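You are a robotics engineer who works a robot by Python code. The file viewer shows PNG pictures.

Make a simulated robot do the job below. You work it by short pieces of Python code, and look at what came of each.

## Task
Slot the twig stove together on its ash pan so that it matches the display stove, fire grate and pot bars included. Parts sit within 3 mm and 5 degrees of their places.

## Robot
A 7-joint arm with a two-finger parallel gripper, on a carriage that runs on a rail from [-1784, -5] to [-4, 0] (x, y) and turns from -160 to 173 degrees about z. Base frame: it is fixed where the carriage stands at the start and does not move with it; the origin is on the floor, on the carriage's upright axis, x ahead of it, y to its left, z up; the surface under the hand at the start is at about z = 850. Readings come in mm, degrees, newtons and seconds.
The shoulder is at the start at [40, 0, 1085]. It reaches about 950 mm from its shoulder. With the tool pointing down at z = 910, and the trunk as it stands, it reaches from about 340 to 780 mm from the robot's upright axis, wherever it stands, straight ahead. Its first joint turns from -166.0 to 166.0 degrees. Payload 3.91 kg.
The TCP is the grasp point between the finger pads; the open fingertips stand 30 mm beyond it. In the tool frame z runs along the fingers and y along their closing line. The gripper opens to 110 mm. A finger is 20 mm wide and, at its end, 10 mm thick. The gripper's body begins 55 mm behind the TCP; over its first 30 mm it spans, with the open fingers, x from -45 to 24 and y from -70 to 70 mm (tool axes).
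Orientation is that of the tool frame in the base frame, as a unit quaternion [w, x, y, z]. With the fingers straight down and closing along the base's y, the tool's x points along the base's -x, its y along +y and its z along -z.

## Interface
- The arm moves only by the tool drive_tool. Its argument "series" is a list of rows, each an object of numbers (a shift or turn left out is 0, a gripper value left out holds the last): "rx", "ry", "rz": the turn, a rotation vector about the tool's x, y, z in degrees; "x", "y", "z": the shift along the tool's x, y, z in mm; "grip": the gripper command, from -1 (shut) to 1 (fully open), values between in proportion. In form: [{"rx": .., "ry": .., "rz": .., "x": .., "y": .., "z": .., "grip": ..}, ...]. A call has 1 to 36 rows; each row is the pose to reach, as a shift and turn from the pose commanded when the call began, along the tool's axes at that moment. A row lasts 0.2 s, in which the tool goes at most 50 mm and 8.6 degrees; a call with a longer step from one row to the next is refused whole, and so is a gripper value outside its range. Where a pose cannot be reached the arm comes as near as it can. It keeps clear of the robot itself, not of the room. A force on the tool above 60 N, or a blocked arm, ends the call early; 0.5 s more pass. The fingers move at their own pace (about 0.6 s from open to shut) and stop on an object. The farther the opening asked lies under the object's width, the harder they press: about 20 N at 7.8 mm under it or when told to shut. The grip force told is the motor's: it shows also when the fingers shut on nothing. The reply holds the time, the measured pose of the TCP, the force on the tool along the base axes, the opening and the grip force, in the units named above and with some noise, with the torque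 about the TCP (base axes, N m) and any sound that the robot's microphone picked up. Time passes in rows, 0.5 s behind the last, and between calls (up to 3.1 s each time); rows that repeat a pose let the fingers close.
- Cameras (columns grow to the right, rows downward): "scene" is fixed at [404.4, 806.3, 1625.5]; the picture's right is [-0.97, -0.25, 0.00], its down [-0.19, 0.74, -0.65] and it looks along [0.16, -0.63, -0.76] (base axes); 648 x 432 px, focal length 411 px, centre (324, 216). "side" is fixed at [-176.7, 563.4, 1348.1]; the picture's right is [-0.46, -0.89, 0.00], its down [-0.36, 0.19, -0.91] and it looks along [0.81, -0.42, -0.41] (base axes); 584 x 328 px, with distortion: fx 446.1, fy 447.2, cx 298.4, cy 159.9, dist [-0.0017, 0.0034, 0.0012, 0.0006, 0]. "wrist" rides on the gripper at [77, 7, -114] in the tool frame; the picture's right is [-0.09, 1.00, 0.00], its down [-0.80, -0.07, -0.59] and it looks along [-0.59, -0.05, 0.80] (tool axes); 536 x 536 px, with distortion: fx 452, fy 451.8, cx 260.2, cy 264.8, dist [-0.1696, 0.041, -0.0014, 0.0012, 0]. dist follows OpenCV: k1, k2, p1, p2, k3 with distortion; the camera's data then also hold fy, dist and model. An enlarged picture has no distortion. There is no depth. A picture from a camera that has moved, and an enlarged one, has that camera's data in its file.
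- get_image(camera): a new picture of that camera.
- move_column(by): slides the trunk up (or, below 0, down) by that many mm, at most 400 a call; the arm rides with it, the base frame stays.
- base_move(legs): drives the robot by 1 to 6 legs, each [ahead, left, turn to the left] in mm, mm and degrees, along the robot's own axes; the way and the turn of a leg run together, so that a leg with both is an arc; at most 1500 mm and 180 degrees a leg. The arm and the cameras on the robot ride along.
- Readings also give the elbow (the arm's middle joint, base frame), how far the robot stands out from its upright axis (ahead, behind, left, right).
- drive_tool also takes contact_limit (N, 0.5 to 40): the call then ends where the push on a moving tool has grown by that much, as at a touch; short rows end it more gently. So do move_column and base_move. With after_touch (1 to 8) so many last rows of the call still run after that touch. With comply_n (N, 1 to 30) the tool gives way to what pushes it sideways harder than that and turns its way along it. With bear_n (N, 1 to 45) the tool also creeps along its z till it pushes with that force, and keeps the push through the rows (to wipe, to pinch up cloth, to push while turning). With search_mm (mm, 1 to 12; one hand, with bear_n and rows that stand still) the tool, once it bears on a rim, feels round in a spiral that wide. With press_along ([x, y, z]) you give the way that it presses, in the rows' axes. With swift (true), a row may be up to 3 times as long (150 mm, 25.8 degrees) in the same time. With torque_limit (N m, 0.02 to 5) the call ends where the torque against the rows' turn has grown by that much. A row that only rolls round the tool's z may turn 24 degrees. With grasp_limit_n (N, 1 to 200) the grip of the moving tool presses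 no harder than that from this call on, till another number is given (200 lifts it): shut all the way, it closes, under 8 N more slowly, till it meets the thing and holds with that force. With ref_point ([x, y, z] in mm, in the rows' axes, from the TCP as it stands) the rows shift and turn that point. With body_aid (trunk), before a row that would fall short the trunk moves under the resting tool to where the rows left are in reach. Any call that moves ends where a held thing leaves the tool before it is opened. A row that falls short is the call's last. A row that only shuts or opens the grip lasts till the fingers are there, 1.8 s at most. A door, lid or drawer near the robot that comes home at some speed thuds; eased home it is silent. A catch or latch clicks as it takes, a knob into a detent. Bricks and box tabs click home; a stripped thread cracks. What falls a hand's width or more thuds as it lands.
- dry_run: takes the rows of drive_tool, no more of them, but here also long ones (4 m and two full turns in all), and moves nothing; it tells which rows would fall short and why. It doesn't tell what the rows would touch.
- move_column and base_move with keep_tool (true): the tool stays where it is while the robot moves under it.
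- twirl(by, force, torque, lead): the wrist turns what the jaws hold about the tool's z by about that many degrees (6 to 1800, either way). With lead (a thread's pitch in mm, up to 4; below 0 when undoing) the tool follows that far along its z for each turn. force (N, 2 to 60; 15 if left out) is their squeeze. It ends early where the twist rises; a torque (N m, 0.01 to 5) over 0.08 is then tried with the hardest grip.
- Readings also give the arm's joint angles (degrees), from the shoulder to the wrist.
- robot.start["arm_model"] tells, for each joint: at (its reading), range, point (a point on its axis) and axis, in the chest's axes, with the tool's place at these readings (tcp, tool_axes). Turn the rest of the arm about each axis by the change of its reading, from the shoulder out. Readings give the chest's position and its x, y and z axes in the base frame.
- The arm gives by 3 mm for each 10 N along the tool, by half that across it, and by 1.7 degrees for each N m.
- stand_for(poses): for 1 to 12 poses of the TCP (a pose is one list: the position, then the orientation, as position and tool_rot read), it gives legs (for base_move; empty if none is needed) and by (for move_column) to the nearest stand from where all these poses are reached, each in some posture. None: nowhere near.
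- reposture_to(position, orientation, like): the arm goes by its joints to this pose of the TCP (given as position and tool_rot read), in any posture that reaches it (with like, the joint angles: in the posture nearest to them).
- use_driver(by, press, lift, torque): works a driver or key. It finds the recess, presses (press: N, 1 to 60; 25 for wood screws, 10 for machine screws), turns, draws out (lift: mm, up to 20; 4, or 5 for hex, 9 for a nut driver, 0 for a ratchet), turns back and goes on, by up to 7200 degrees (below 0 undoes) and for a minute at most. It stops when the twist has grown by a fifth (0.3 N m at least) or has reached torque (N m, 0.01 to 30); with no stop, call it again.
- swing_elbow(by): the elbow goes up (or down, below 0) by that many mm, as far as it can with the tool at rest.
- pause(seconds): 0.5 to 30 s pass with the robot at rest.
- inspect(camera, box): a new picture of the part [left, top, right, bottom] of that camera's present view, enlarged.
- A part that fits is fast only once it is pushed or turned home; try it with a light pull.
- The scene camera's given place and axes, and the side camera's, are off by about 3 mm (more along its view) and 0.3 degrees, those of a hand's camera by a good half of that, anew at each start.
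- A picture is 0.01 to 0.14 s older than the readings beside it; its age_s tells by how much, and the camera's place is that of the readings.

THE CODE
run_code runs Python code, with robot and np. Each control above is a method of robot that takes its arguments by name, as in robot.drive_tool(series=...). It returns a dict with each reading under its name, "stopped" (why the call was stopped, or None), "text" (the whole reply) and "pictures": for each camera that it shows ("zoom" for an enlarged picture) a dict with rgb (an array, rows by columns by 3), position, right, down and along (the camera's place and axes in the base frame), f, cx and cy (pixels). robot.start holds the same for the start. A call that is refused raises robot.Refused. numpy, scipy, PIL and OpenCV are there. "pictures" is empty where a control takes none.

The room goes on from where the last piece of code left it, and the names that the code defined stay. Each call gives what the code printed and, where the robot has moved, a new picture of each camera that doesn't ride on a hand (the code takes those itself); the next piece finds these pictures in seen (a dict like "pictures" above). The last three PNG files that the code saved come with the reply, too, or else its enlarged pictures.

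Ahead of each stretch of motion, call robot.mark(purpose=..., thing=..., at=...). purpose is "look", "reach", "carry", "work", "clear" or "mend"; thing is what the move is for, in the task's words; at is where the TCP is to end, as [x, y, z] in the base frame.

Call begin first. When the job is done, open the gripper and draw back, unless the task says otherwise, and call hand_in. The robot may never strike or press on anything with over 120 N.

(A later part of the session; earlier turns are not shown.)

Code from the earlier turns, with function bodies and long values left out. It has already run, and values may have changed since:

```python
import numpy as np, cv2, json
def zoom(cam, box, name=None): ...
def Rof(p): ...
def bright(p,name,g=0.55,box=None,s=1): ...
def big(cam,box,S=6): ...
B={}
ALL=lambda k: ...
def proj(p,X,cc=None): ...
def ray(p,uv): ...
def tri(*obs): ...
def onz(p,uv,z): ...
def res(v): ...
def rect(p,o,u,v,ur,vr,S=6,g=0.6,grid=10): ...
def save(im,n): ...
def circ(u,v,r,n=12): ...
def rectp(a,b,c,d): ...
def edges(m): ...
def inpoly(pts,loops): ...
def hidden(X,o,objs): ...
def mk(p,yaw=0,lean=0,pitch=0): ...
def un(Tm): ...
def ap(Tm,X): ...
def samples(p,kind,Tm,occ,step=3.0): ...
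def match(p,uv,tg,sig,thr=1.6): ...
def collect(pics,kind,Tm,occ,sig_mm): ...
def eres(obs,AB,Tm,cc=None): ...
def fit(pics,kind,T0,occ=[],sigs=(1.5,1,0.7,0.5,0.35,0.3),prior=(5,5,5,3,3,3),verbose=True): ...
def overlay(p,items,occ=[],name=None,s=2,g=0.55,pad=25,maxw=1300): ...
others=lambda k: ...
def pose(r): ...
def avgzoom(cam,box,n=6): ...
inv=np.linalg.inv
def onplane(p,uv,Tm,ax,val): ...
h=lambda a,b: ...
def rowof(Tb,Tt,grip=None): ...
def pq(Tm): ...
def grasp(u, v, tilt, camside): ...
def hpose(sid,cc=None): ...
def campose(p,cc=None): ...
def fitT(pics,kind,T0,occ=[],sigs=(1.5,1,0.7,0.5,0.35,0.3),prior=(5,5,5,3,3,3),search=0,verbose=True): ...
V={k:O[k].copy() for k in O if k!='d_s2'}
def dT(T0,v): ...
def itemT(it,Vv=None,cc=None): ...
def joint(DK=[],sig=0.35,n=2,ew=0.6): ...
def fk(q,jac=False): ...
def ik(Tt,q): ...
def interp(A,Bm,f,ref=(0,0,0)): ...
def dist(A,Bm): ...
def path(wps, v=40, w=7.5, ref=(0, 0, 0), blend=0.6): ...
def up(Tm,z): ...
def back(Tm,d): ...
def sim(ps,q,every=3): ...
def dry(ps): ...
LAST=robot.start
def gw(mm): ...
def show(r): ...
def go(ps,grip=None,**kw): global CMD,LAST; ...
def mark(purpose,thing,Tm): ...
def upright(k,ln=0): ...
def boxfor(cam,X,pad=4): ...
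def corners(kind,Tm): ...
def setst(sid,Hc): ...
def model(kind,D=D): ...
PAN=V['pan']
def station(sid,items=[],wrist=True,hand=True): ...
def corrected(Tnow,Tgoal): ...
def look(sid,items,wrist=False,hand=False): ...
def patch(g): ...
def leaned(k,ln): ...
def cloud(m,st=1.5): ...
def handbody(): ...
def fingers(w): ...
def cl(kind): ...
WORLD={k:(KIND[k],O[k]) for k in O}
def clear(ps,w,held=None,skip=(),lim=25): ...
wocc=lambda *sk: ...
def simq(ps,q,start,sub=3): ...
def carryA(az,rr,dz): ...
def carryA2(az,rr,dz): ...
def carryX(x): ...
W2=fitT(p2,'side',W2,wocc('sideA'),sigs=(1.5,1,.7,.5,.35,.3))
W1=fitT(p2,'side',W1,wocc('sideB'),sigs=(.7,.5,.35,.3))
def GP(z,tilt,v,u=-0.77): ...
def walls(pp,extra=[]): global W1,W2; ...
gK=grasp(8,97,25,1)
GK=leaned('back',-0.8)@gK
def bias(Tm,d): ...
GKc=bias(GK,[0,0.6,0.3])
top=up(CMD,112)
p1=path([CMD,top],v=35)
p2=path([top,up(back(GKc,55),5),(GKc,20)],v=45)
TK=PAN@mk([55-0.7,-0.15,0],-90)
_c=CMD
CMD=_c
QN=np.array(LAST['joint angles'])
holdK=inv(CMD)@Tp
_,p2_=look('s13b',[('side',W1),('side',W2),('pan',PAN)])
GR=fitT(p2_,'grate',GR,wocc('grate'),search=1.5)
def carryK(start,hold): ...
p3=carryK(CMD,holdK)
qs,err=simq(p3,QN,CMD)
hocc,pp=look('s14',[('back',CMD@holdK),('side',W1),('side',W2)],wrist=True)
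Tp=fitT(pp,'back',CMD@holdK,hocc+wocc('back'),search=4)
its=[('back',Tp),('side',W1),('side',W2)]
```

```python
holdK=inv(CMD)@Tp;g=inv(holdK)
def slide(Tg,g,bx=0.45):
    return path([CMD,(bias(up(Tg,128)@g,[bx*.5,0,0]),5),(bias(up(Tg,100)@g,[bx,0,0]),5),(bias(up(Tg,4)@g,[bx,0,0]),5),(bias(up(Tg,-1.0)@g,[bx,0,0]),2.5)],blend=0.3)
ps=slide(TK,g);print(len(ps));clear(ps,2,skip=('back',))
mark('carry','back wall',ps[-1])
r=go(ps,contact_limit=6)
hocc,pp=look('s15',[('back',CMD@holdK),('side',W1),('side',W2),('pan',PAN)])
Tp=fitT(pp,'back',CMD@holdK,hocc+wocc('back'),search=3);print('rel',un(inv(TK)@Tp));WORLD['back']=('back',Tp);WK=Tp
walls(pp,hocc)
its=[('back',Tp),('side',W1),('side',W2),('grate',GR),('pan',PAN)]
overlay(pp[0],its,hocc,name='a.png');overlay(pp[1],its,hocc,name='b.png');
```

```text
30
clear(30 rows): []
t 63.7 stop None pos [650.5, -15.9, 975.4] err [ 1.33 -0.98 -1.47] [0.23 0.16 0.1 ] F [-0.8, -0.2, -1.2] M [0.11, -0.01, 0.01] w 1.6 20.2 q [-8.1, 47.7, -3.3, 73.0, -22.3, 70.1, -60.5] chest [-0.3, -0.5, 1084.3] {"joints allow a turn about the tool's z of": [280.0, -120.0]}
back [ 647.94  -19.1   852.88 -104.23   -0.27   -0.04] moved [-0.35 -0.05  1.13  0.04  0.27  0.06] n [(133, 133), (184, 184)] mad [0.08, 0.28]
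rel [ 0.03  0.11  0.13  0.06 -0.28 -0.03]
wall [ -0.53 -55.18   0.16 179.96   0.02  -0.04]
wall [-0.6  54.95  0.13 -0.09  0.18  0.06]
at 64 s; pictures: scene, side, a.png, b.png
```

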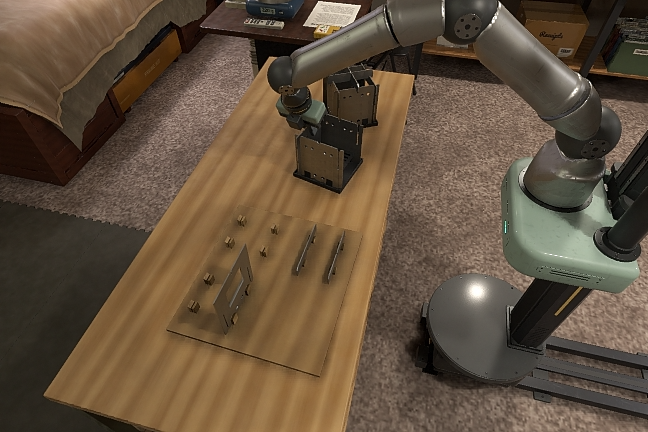

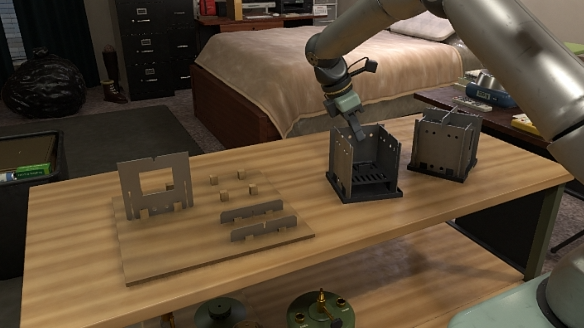

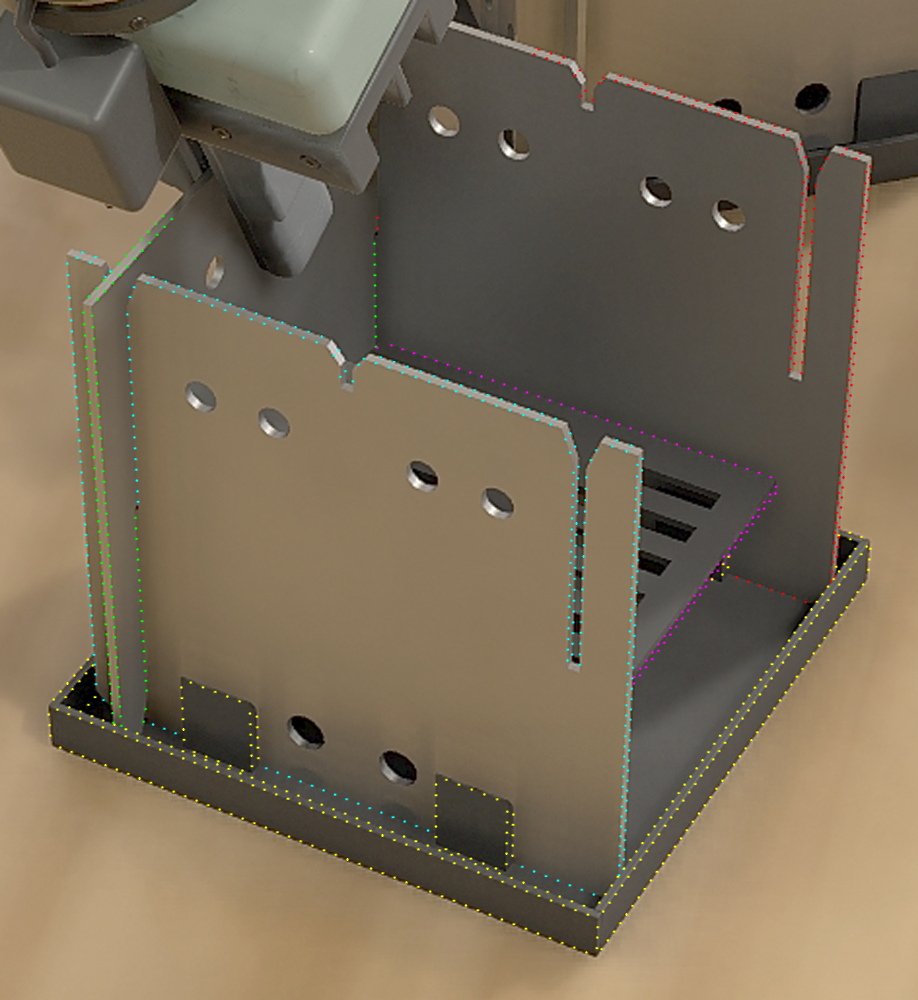

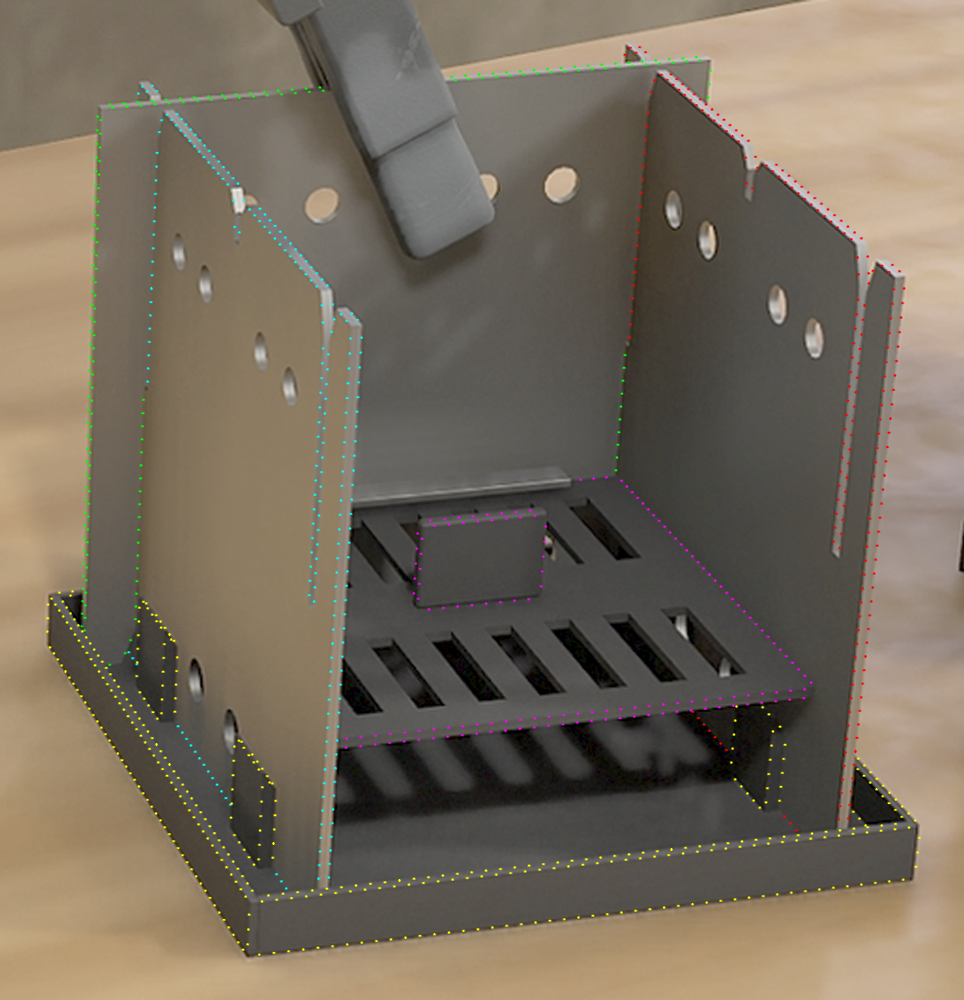

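```python
QN=np.array(LAST['joint angles'])
gW=grasp(7,99,24,-1);GW=bias(leaned('win',-0.6)@gW,[0,0.9,0.4])
top=back(CMD,58);p1=path([CMD,top],v=30)
p2=path([top,up(back(GW,58),5),(GW,20)],v=45)
clear(p1+p2,22);qs,err=simq(p1+p2,QN,CMD);print(qs[::3].round(),err);print(dry(p1+p2))
TW=PAN@mk([-55-0.75,-0.1,0],90)
def carryW(start,hold):
    g=inv(hold)
    return path([start,(start@hold@mk([0,0,42])@g,14),mk([585,165,1005],80)@g,up(TW,158)@g,(up(TW,139)@g,12)],v=42,w=8,ref=hold[:3,3])
p3=carryW(GW,inv(gW));qs,err=simq(p3+[TW@gW],qs[-1],GW);print(qs[::2].round(),err,[int(np.linalg.norm(ap(p,[0,0,-205])-[39.7,-.5,1085])) for p in p3])
_c=CMD;CMD=GW;clear(p3,2,('win',inv(gW)),skip=('win',));CMD=p3[-1];clear([TW@gW],22,skip=('win',),lim=60);CMD=_c
```

```text
clear(18 rows): ['fing-sideA 15.4@5', 'fing-back 9.5@0', 'fing-win 8.5@15']
[[ -8.  48.  -3.  73. -22.  70. -60.]
 [-10.  46.  -3.  69. -22.  76. -61.]
 [-11.  46.   1.  66. -17.  77. -61.]
 [-14.  48.   8.  60.  -8.  75. -59.]
 [-18.  53.  15.  50.  -1.  71. -58.]
 [-23.  62.  20.  38.   3.  67. -58.]
 [-24.  66.  19.  36.   2.  65. -58.]] 0.007971359688304985
every row is in reach
[[-24.  66.  19.  36.   2.  65. -58.]
 [-25.  66.  19.  34.   2.  67. -58.]
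 [-23.  62.  19.  38.   3.  68. -58.]
 [-15.  49.  21.  60.   5.  60. -60.]
 [ -7.  39.  22.  74.   8.  57. -64.]
 [  2.  31.  23.  83.  11.  58. -70.]
 [ 10.  24.  23.  90.  15.  60. -76.]
 [ 19.  20.  22.  96.  18.  61. -84.]
 [ 25.  17.  20.  99.  20.  63. -91.]
 [ 26.  18.  20. 100.  20.  61. -92.]] 0.026886944534833108 [728, 729, 731, 725, 702, 679, 657, 638, 620, 604, 591, 578, 565, 554, 545, 540, 535, 533]
clear(18 rows): ['held-sideA 10.0@17', 'held-sideB 9.9@17', 'held-rack3 0.3@0']
clear(1 rows): ['fing-sideA 36.8@0', 'body-sideB 37.0@0', 'fing-sideB 32.4@0', 'fing-grate 51.3@0']
at 64 s; pictures: scene, side
```

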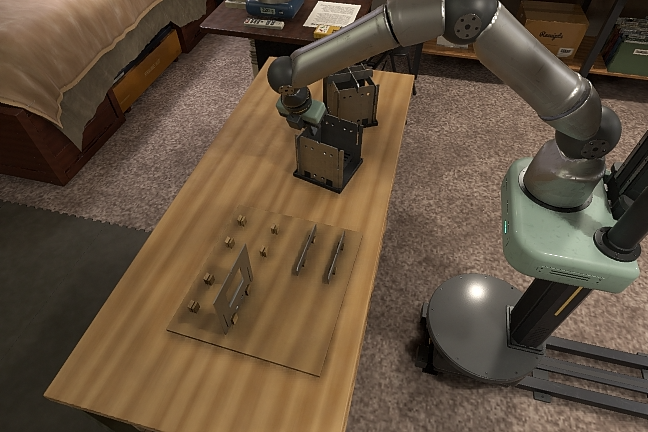

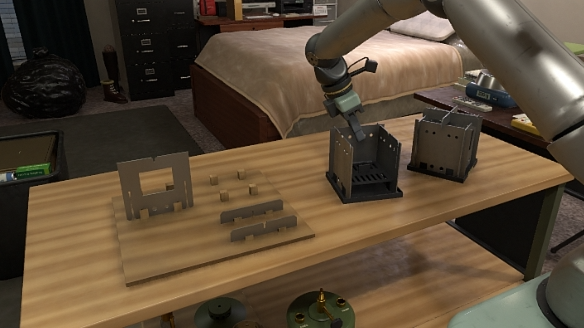

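```python
mark('clear','back wall',top)
r=go([CMD]+p1,grip=gw(24))
mark('reach','front wall',GW)
r=go(p2+[GW],grip=[gw(24)]*len(p2)+[-1])
QN=np.array(LAST['joint angles'])
hocc,pp=look('s16',[('win',V['win'])])
Tp=fitT(pp,'win',CMD@inv(gW),hocc+wocc('win'),search=2);holdW=inv(CMD)@Tp
overlay(pp[1],[('win',Tp)],hocc,name='a.png',pad=60)
_,p2_=look('s16b',[('side',W1),('side',W2),('pan',PAN)])
GR=fitT(p2_,'grate',GR,wocc('grate'),search=1.5,verbose=False);print('grate',un(inv(PAN)@GR));WORLD['grate']=('grate',GR);walls(p2_)
WK=fitT(p2_,'back',WK,wocc('back'),sigs=(.7,.5,.3),verbose=False);print('back',un(inv(PAN)@WK));WORLD['back']=('back',WK)
its=[('grate',GR),('side',W1),('side',W2),('pan',PAN),('back',WK)];overlay(p2_[0],its,name='b.png');overlay(p2_[1],its,name='c.png');
```

```text
t 65.4 stop None pos [655.0, 9.7, 1028.3] err [-0.31  0.73 -1.07] [0.23 0.16 0.1 ] F [0.3, -0.1, 0.2] M [0.01, -0.02, 0.0] w 24.5 0.2 q [-9.7, 45.9, -2.6, 67.5, -21.7, 77.6, -61.4] chest [-0.3, -0.5, 1084.3] {"joints allow a turn about the tool's z of": [270.0, -120.0]}
t 69.1 stop None pos [670.9, 445.1, 985.1] err [ 0.73  0.32 -0.56] [-0.16  0.09  0.13] F [0.0, -0.8, 1.9] M [-0.01, 0.03, -0.02] w 1.8 19.8 q [-24.3, 66.9, 20.0, 35.2, 1.5, 65.5, -58.1] chest [-0.3, -0.5, 1084.3] {"joints allow a turn about the tool's z of": [240.0, -120.0]}
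win [671.68 449.08 858.82  87.64  -0.38  -0.04] moved [-0.03 -0.85 -0.44  0.05  0.22  0.04] n [(319, 339), (430, 431)] mad [0.06, 0.09]
grate [-0.09 -1.04 32.23 89.94 -0.02  0.07]
wall [ -0.56 -55.14   0.13 179.95   0.02  -0.08]
wall [-0.58 54.92  0.19 -0.07  0.15  0.04]
back [ 54.45  -0.23   0.18 -89.94   0.06  -0.03]
at 69 s; pictures: scene, side, a.png, b.png, c.png
```

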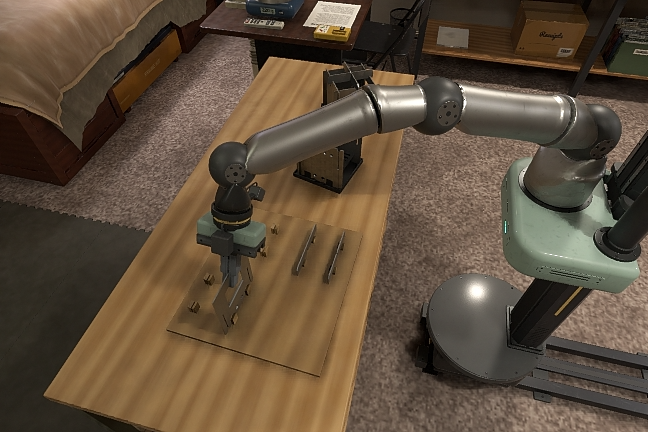

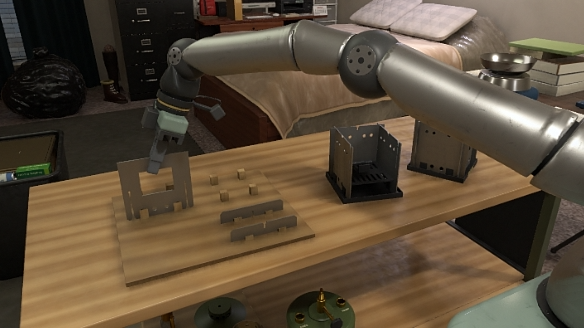

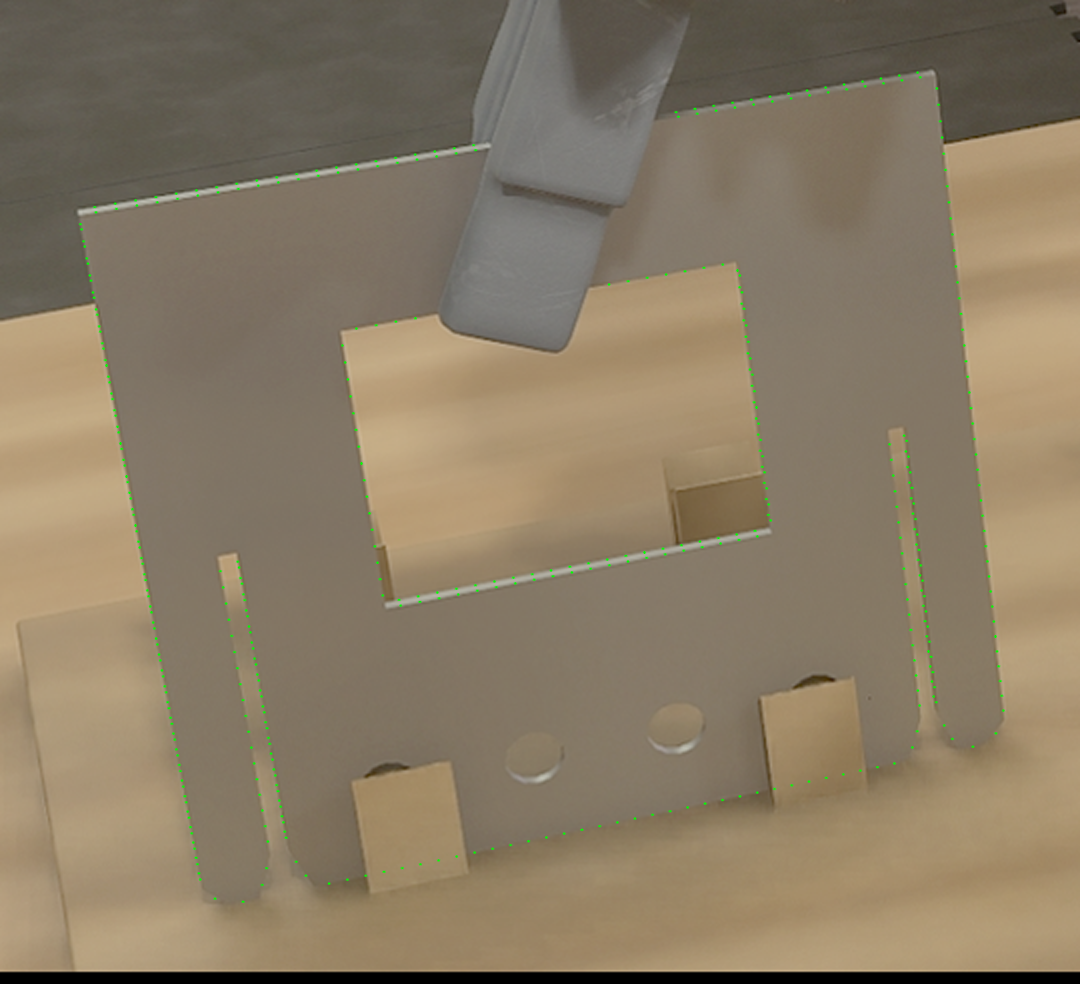

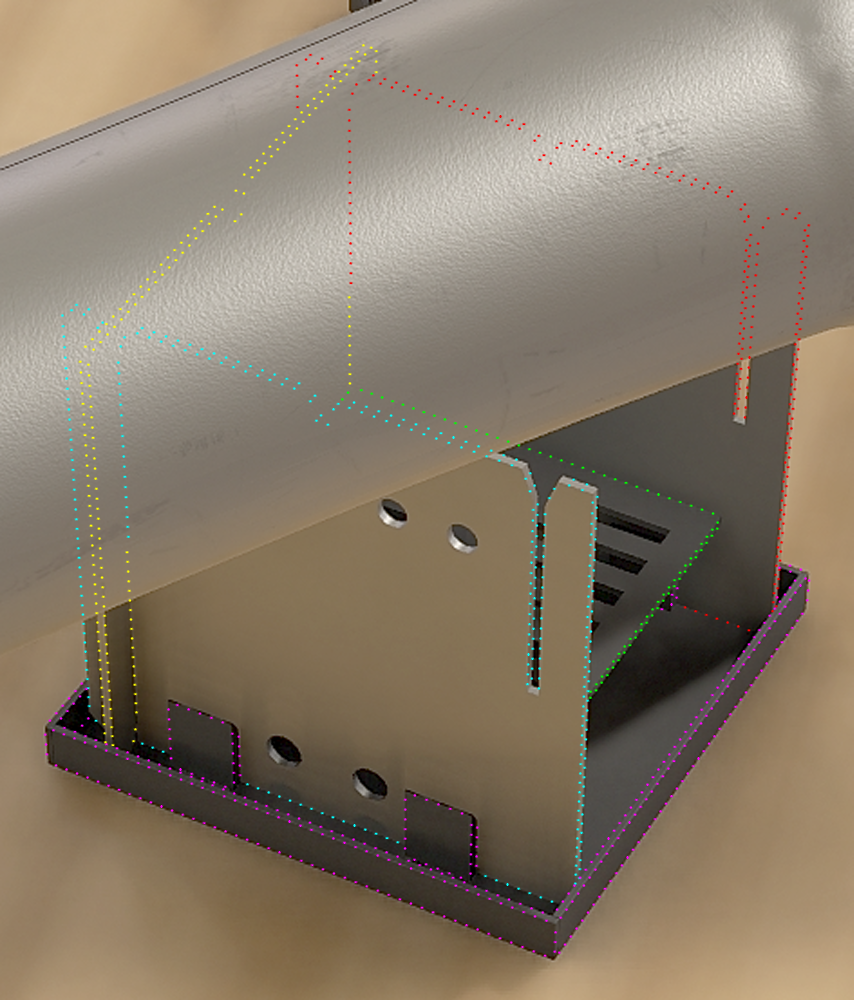

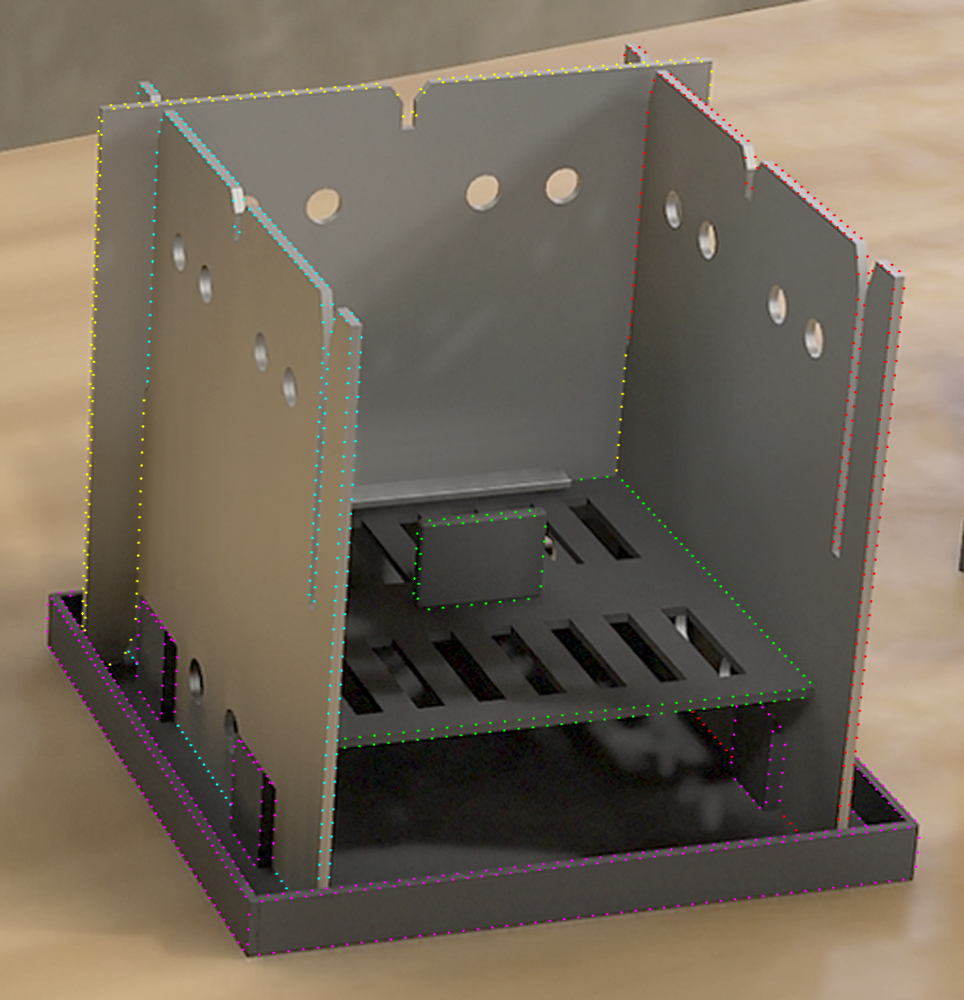

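```python
TW=PAN@mk([-55-0.65,-0.15,0],90)
p3=carryW(CMD,holdW);print(dry(p3))
mark('carry','front wall',TW@inv(holdW))
r=go(p3)
hocc,pp=look('s17',[('win',CMD@holdW),('side',W1),('side',W2)],wrist=True)
Tp=fitT(pp,'win',CMD@holdW,hocc+wocc('win'),search=4);print('rel',un(inv(TW)@Tp))
its=[('win',Tp),('side',W1),('side',W2),('back',WK),('grate',GR)]
overlay(pp[0],its,hocc,name='a.png');overlay(pp[1],its,hocc,name='b.png');bright(B['wr_s17'],'c.png')
```

```text
every row is in reach
t 73.2 stop None pos [540.5, 4.5, 1118.1] err [ 0.74  0.42 -0.49] [ 0.19  0.03 -0.17] F [-0.7, 0.2, -2.4] M [-0.04, 0.0, 0.02] w 1.8 19.9 q [25.5, 18.1, 19.9, 100.4, 20.6, 60.5, -92.2] chest [0.3, 0.8, 1085.7] {"joints allow a turn about the tool's z of": [280.0, -150.0]}
win [542.26   7.91 991.04  75.56  -0.18  -0.3 ] moved [ 0.97 -0.17 -0.7   0.25 -0.25 -0.15] n [(355, 357), (443, 444)] mad [0.11, 0.14]
rel [  0.06  -0.99 138.3   -0.15  -0.18  -0.31]
at 73 s; pictures: scene, side, a.png, b.png, c.png
```

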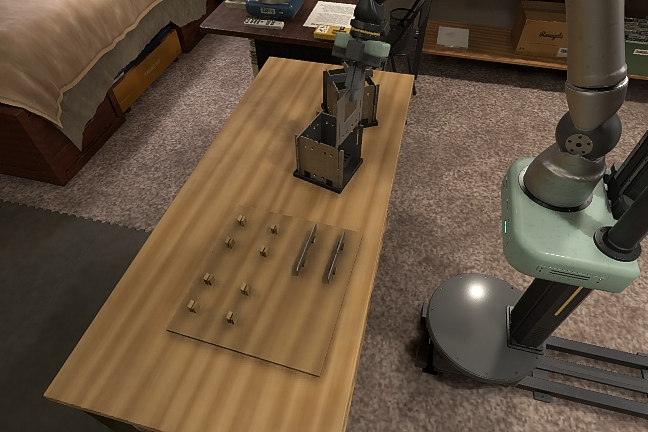

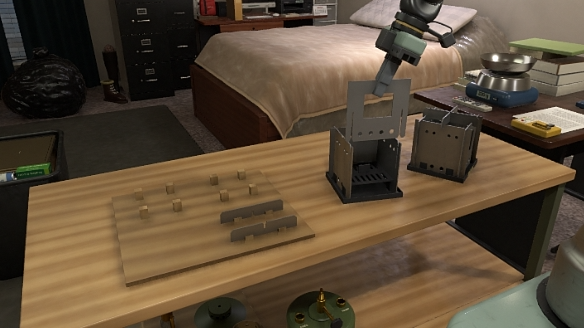

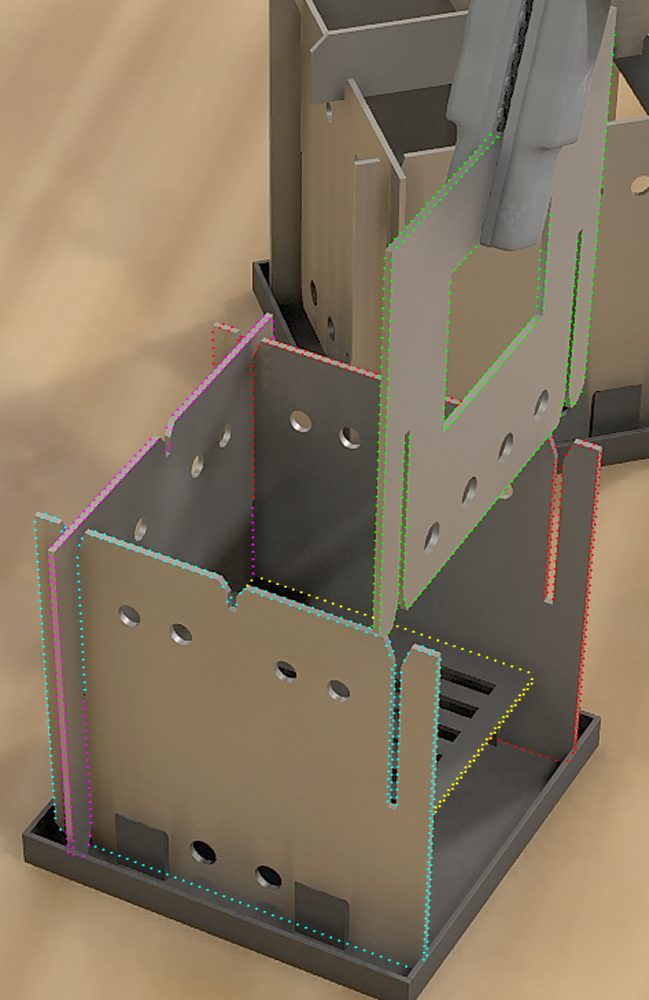

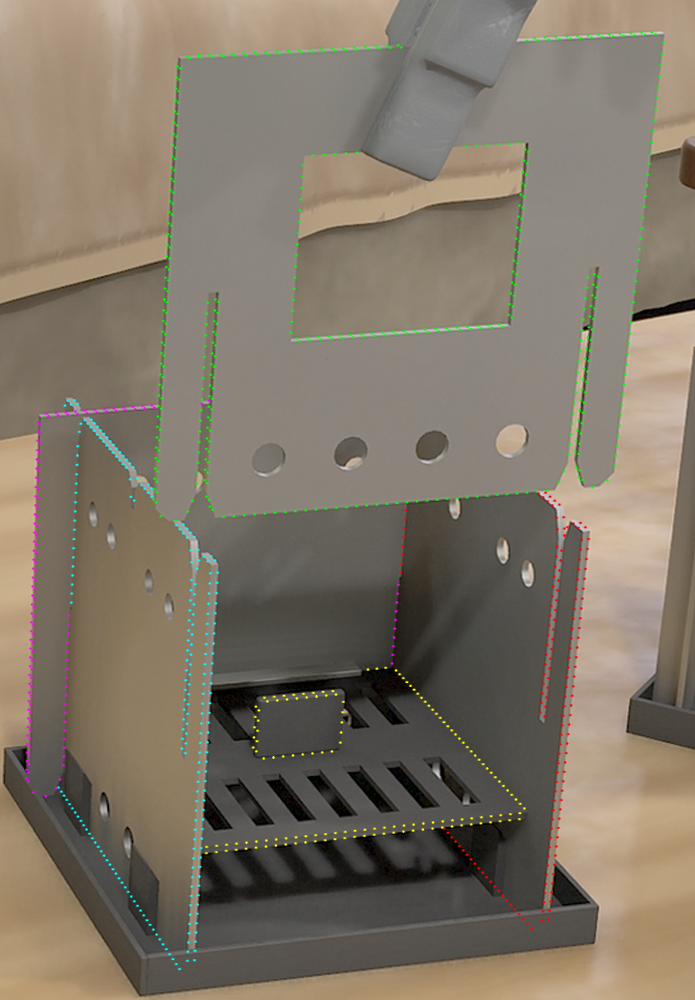

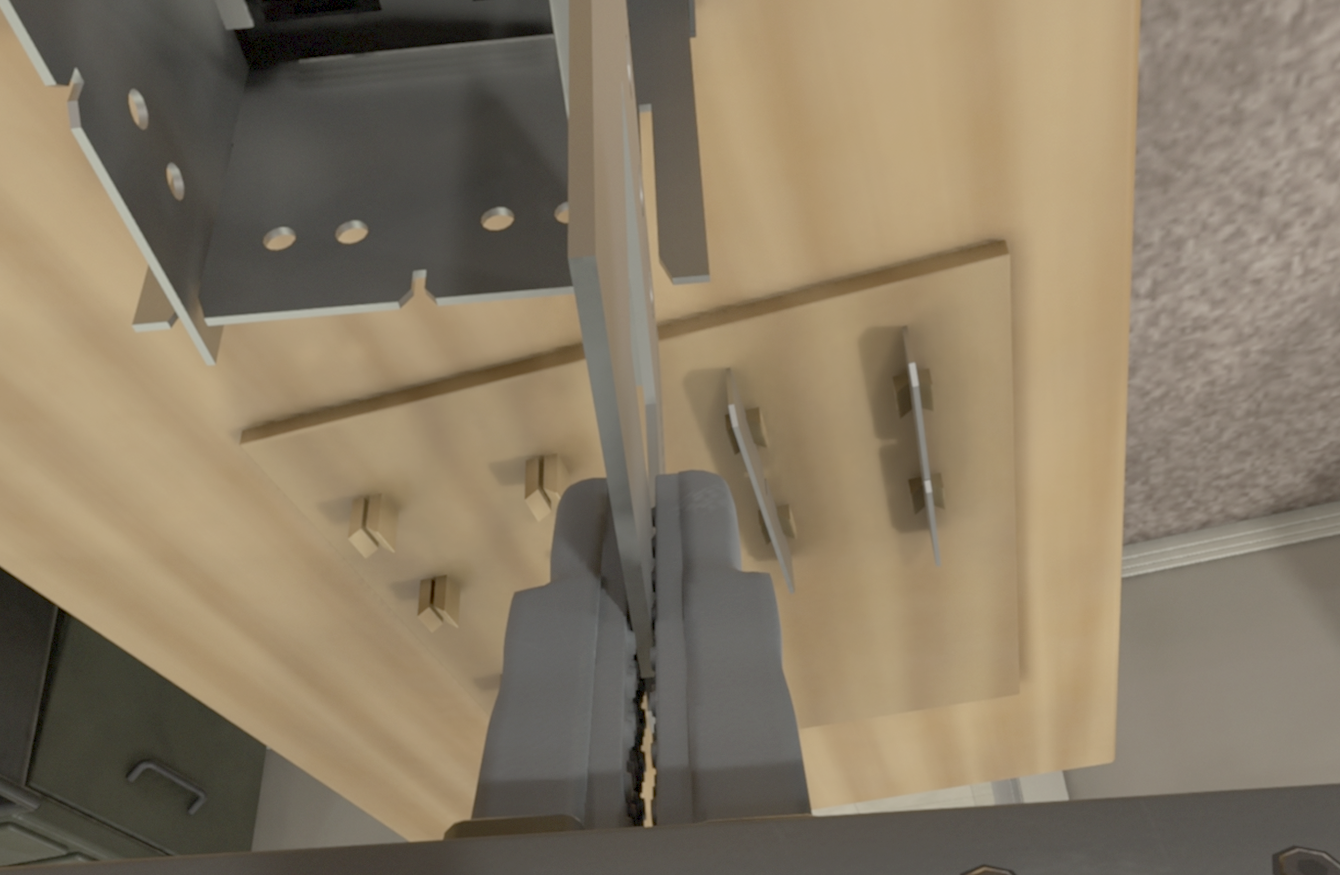

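```python
holdW=inv(CMD)@Tp;g=inv(holdW)
ps=slide(TW,g,0.3)
mark('carry','front wall',ps[-1])
r=go(ps,contact_limit=6)
hocc,pp=look('s18',[('win',CMD@holdW),('side',W1),('side',W2),('pan',PAN)])
Tp=fitT(pp,'win',CMD@holdW,hocc+wocc('win'),search=3);print('rel',un(inv(TW)@Tp));WORLD['win']=('win',Tp);WF=Tp
walls(pp,hocc)
its=[('win',Tp),('side',W1),('side',W2),('grate',GR),('pan',PAN),('back',WK)]
overlay(pp[0],its,hocc,name='a.png');overlay(pp[1],its,hocc,name='b.png')
QN=np.array(LAST['joint angles'])
gL=grasp(0,4.5,0,-1);GL=bias(upright('barL')@gL,[-0.3,0.4,0.2])
top=back(CMD,56);p1=path([CMD,top],v=30)
p2=path([top,bias(interp(top,GL,0.55),[0,0,75]),up(GL,48),(GL,18)],v=45)
clear(p1+p2,22);qs,err=simq(p1+p2,QN,CMD);print(qs[::3].round(),err);print(dry(p1+p2))
```

```text
t 79.4 stop None pos [539.6, 5.3, 979.0] err [-0.06  0.49 -0.31] [-0.11  0.09 -0.26] F [0.2, -0.6, -0.5] M [0.04, -0.05, 0.0] w 1.8 20.1 q [24.9, 29.4, 20.1, 108.8, 20.5, 42.2, -98.2] chest [0.1, 0.8, 1085.7] {"joints allow a turn about the tool's z of": [300.0, -140.0]}
win [540.98   7.97 853.39  75.64   0.01   0.38] moved [-0.6  -0.11  1.66 -0.36  0.11 -0.08] n [(240, 241), (312, 322)] mad [0.1, 0.17]
rel [-0.18  0.27  0.66 -0.08  0.02  0.37]
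wall [ -0.61 -55.14   0.16 179.96   0.09  -0.03]
wall [-0.61 54.96  0.16 -0.07  0.38  0.06]
clear(16 rows): ['fing-sideA 15.2@6', 'fing-win 9.4@0', 'fing-barL 9.6@14', 'fing-rack4 14.8@15']
[[ 25.  29.  20. 109.  20.  42. -98.]
 [ 27.  25.  20. 107.  20.  49. -98.]
 [ 19.  22.  20. 109.  16.  47. -90.]
 [ -1.  24.  18. 106.   2.  47. -67.]
 [-19.  35.  14.  99.  -9.  46. -50.]
 [-23.  41.  12.  97. -12.  42. -47.]] 0.027658735352763576
every row is in reach
at 79 s; pictures: scene, side, a.png, b.png
```

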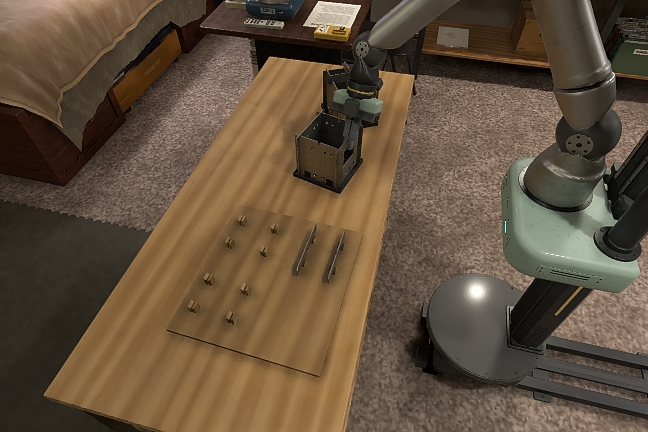

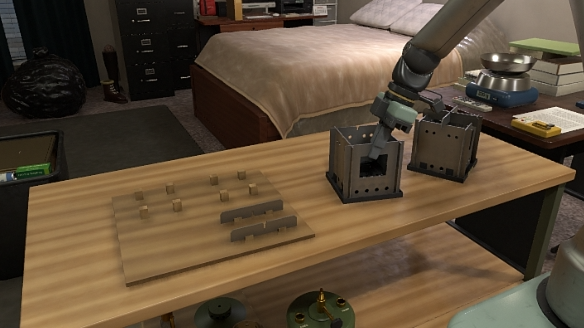

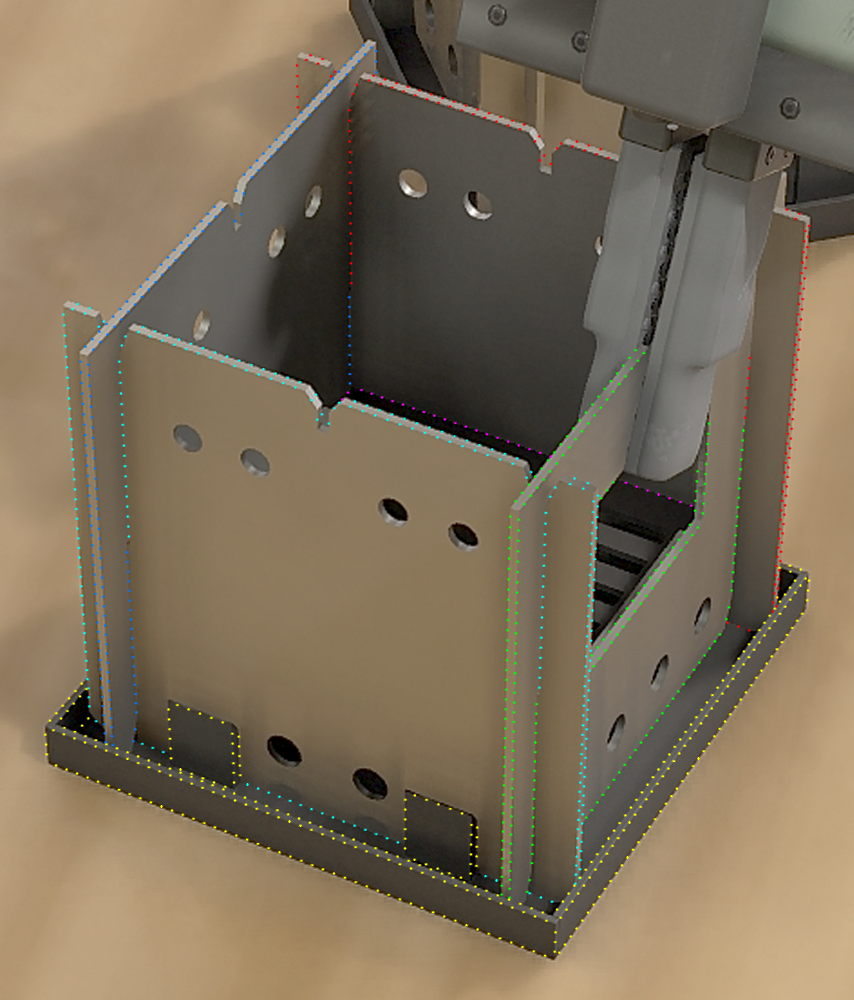

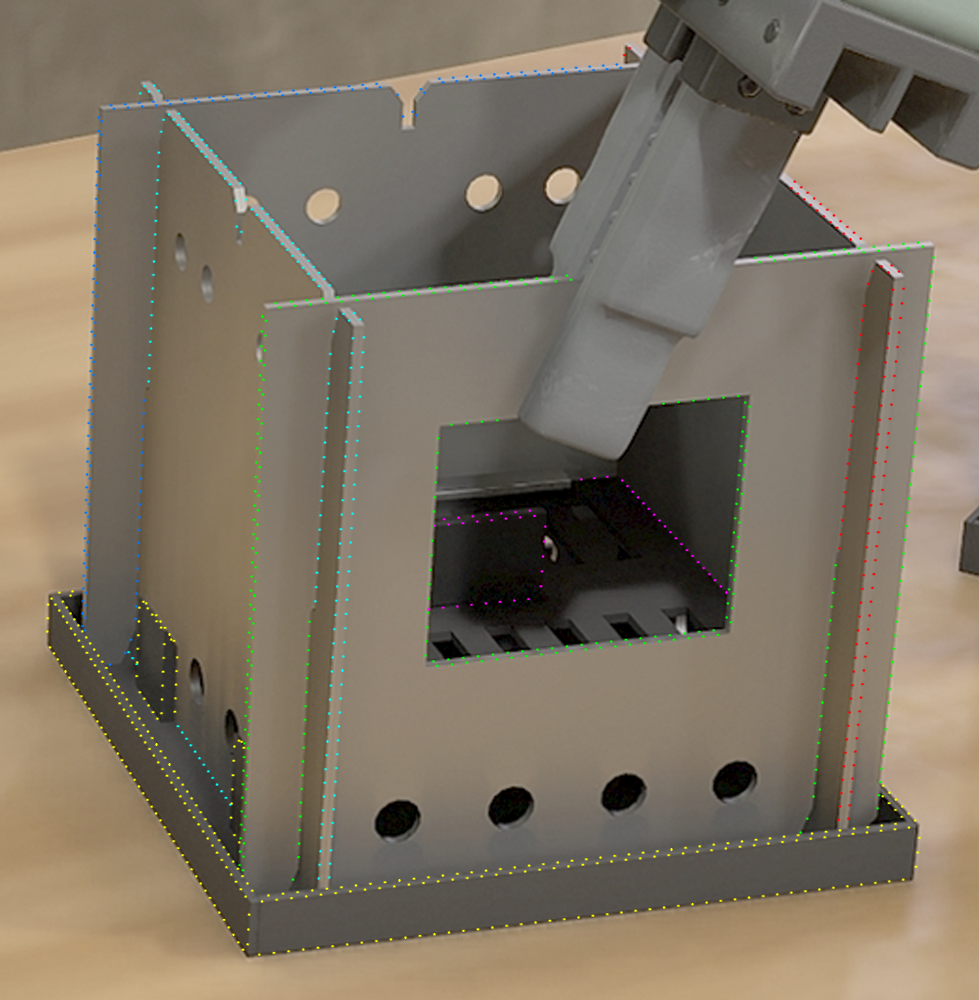

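```python
mark('clear','front wall',top)
r=go([CMD]+p1,grip=gw(24))
mark('reach','lower pot bar',GL)
r=go(p2+[GL],grip=[gw(24)]*(len(p2)-4)+[gw(18)]*4+[-1])
QN=np.array(LAST['joint angles'])
hocc,pp=look('s19',[('barL',V['barL'])])
Tp=fitT(pp,'barL',CMD@inv(gL),hocc+wocc('barL'),search=2);holdL=inv(CMD)@Tp
overlay(pp[1],[('barL',Tp)],hocc,name='a.png',pad=60)
def stove(sid,keys,extra=[],sigs=(.7,.5,.35,.3)):
    hocc,q=look(sid,[WORLD[k] for k in keys+['pan']]+[('barU',PAN@mk([0,0,130])),('barL',PAN@mk([0,0,130],90))])
    for k in keys:
        kd,Tm=WORLD[k];Tm=fitT(q,kd,Tm,hocc+extra+wocc(k),sigs=sigs,verbose=False);WORLD[k]=(kd,Tm);print(k,un(inv(PAN)@Tm))
    its=[WORLD[k] for k in keys];overlay(q[0],its,hocc,name='b.png');overlay(q[1],its,hocc,name='c.png');return q
stove('s19b',['pan','sideA','sideB','back','win']);
```

```text
t 81.0 stop None pos [534.9, -17.7, 1030.3] err [ 0.78 -0.74 -0.31] [-0.13 -0.07 -0.3 ] F [-0.2, 0.3, 0.1] M [-0.01, 0.02, 0.01] w 23.9 0.0 q [27.7, 24.3, 20.1, 107.0, 20.3, 49.7, -98.2] chest [0.0, 0.7, 1085.7] {"joints allow a turn about the tool's z of": [290.0, -140.0]}
t 84.3 stop None pos [505.3, 284.2, 892.2] err [ 0.95 -2.17 -1.36] [0.08 0.08 0.17] F [-0.2, -0.1, 0.1] M [0.0, -0.02, 0.02] w 1.4 20.2 q [-23.2, 42.2, 11.4, 97.3, -11.3, 41.6, -47.5] chest [0.1, 0.8, 1085.2] {"joints allow a turn about the tool's z of": [270.0, -160.0]}
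barL [505.09 285.92 858.86  87.58  -0.01  -0.01] moved [ 0.74 -0.45 -0.21  0.01 -0.01  0.02] n [(59, 59), (108, 109)] mad [0.06, 0.05]
pan [ 0.16 -0.08 -0.2   0.05 -0.01 -0.07]
sideA [-0.68 54.99  0.13 -0.08  0.4   0.09]
sideB [ -0.76 -55.07   0.16 179.94   0.09  -0.07]
back [ 54.39  -0.23   0.11 -89.97  -0.01   0.01]
win [-55.85  -0.06   0.29  90.    -0.    -0.01]
at 84 s; pictures: scene, side, a.png, b.png, c.png
```

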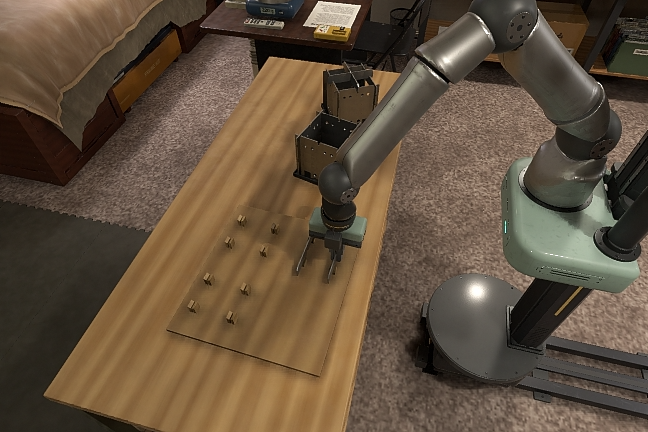

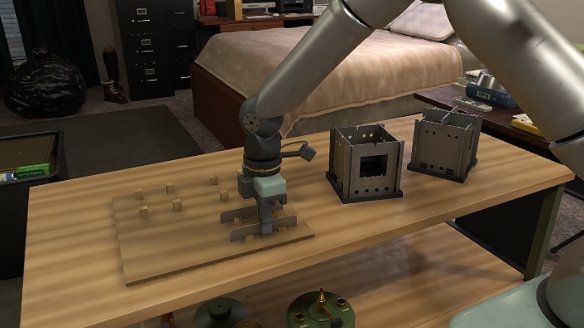

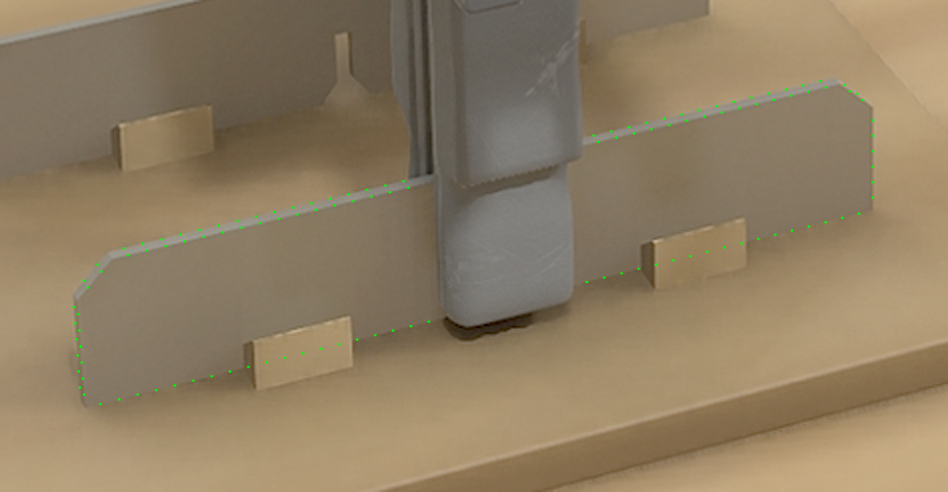

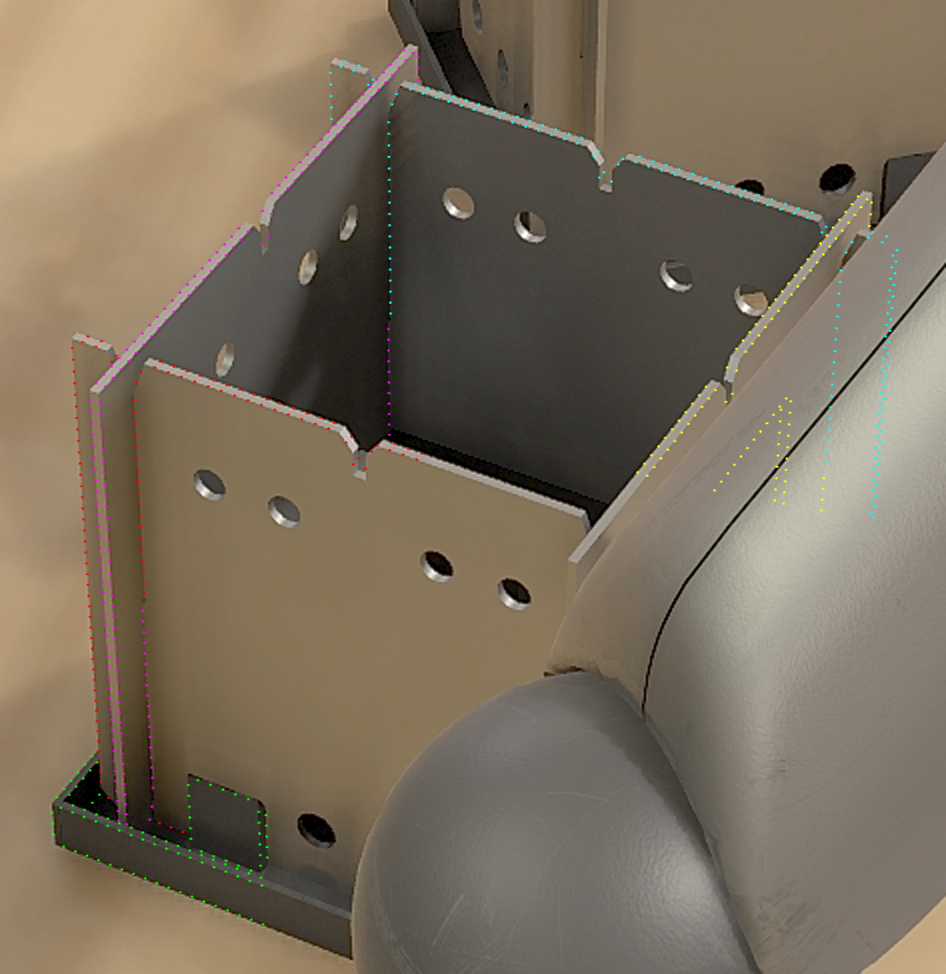

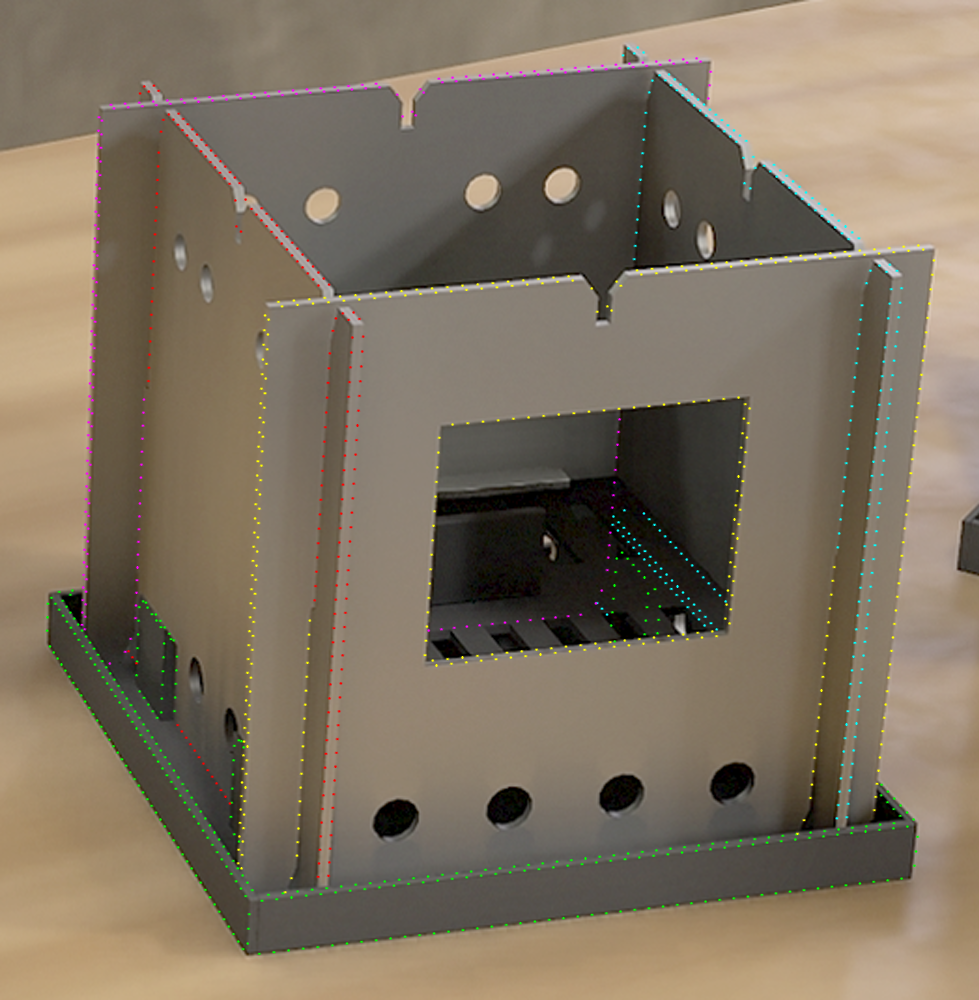

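```python
TL=PAN@mk([-0.58,-0.15,120.15],90);g=inv(holdL)
p3=path([CMD,(up(CMD,32),16),mk([560,130,1012],80)@g,up(TL,42)@g,(up(TL,17)@g,14)],v=42)
clear(p3,2,('barL',holdL),skip=('barL',));t_=dry(p3);print(t_)
assert 'every row' in t_
```

```text
clear(14 rows): ['held-sideA 7.8@13', 'held-sideB 7.8@13', 'held-win 19.5@7', 'fing-rack4 14.6@0', 'held-rack4 0.1@0']
every row is in reach
at 84 s; pictures: scene, side
```

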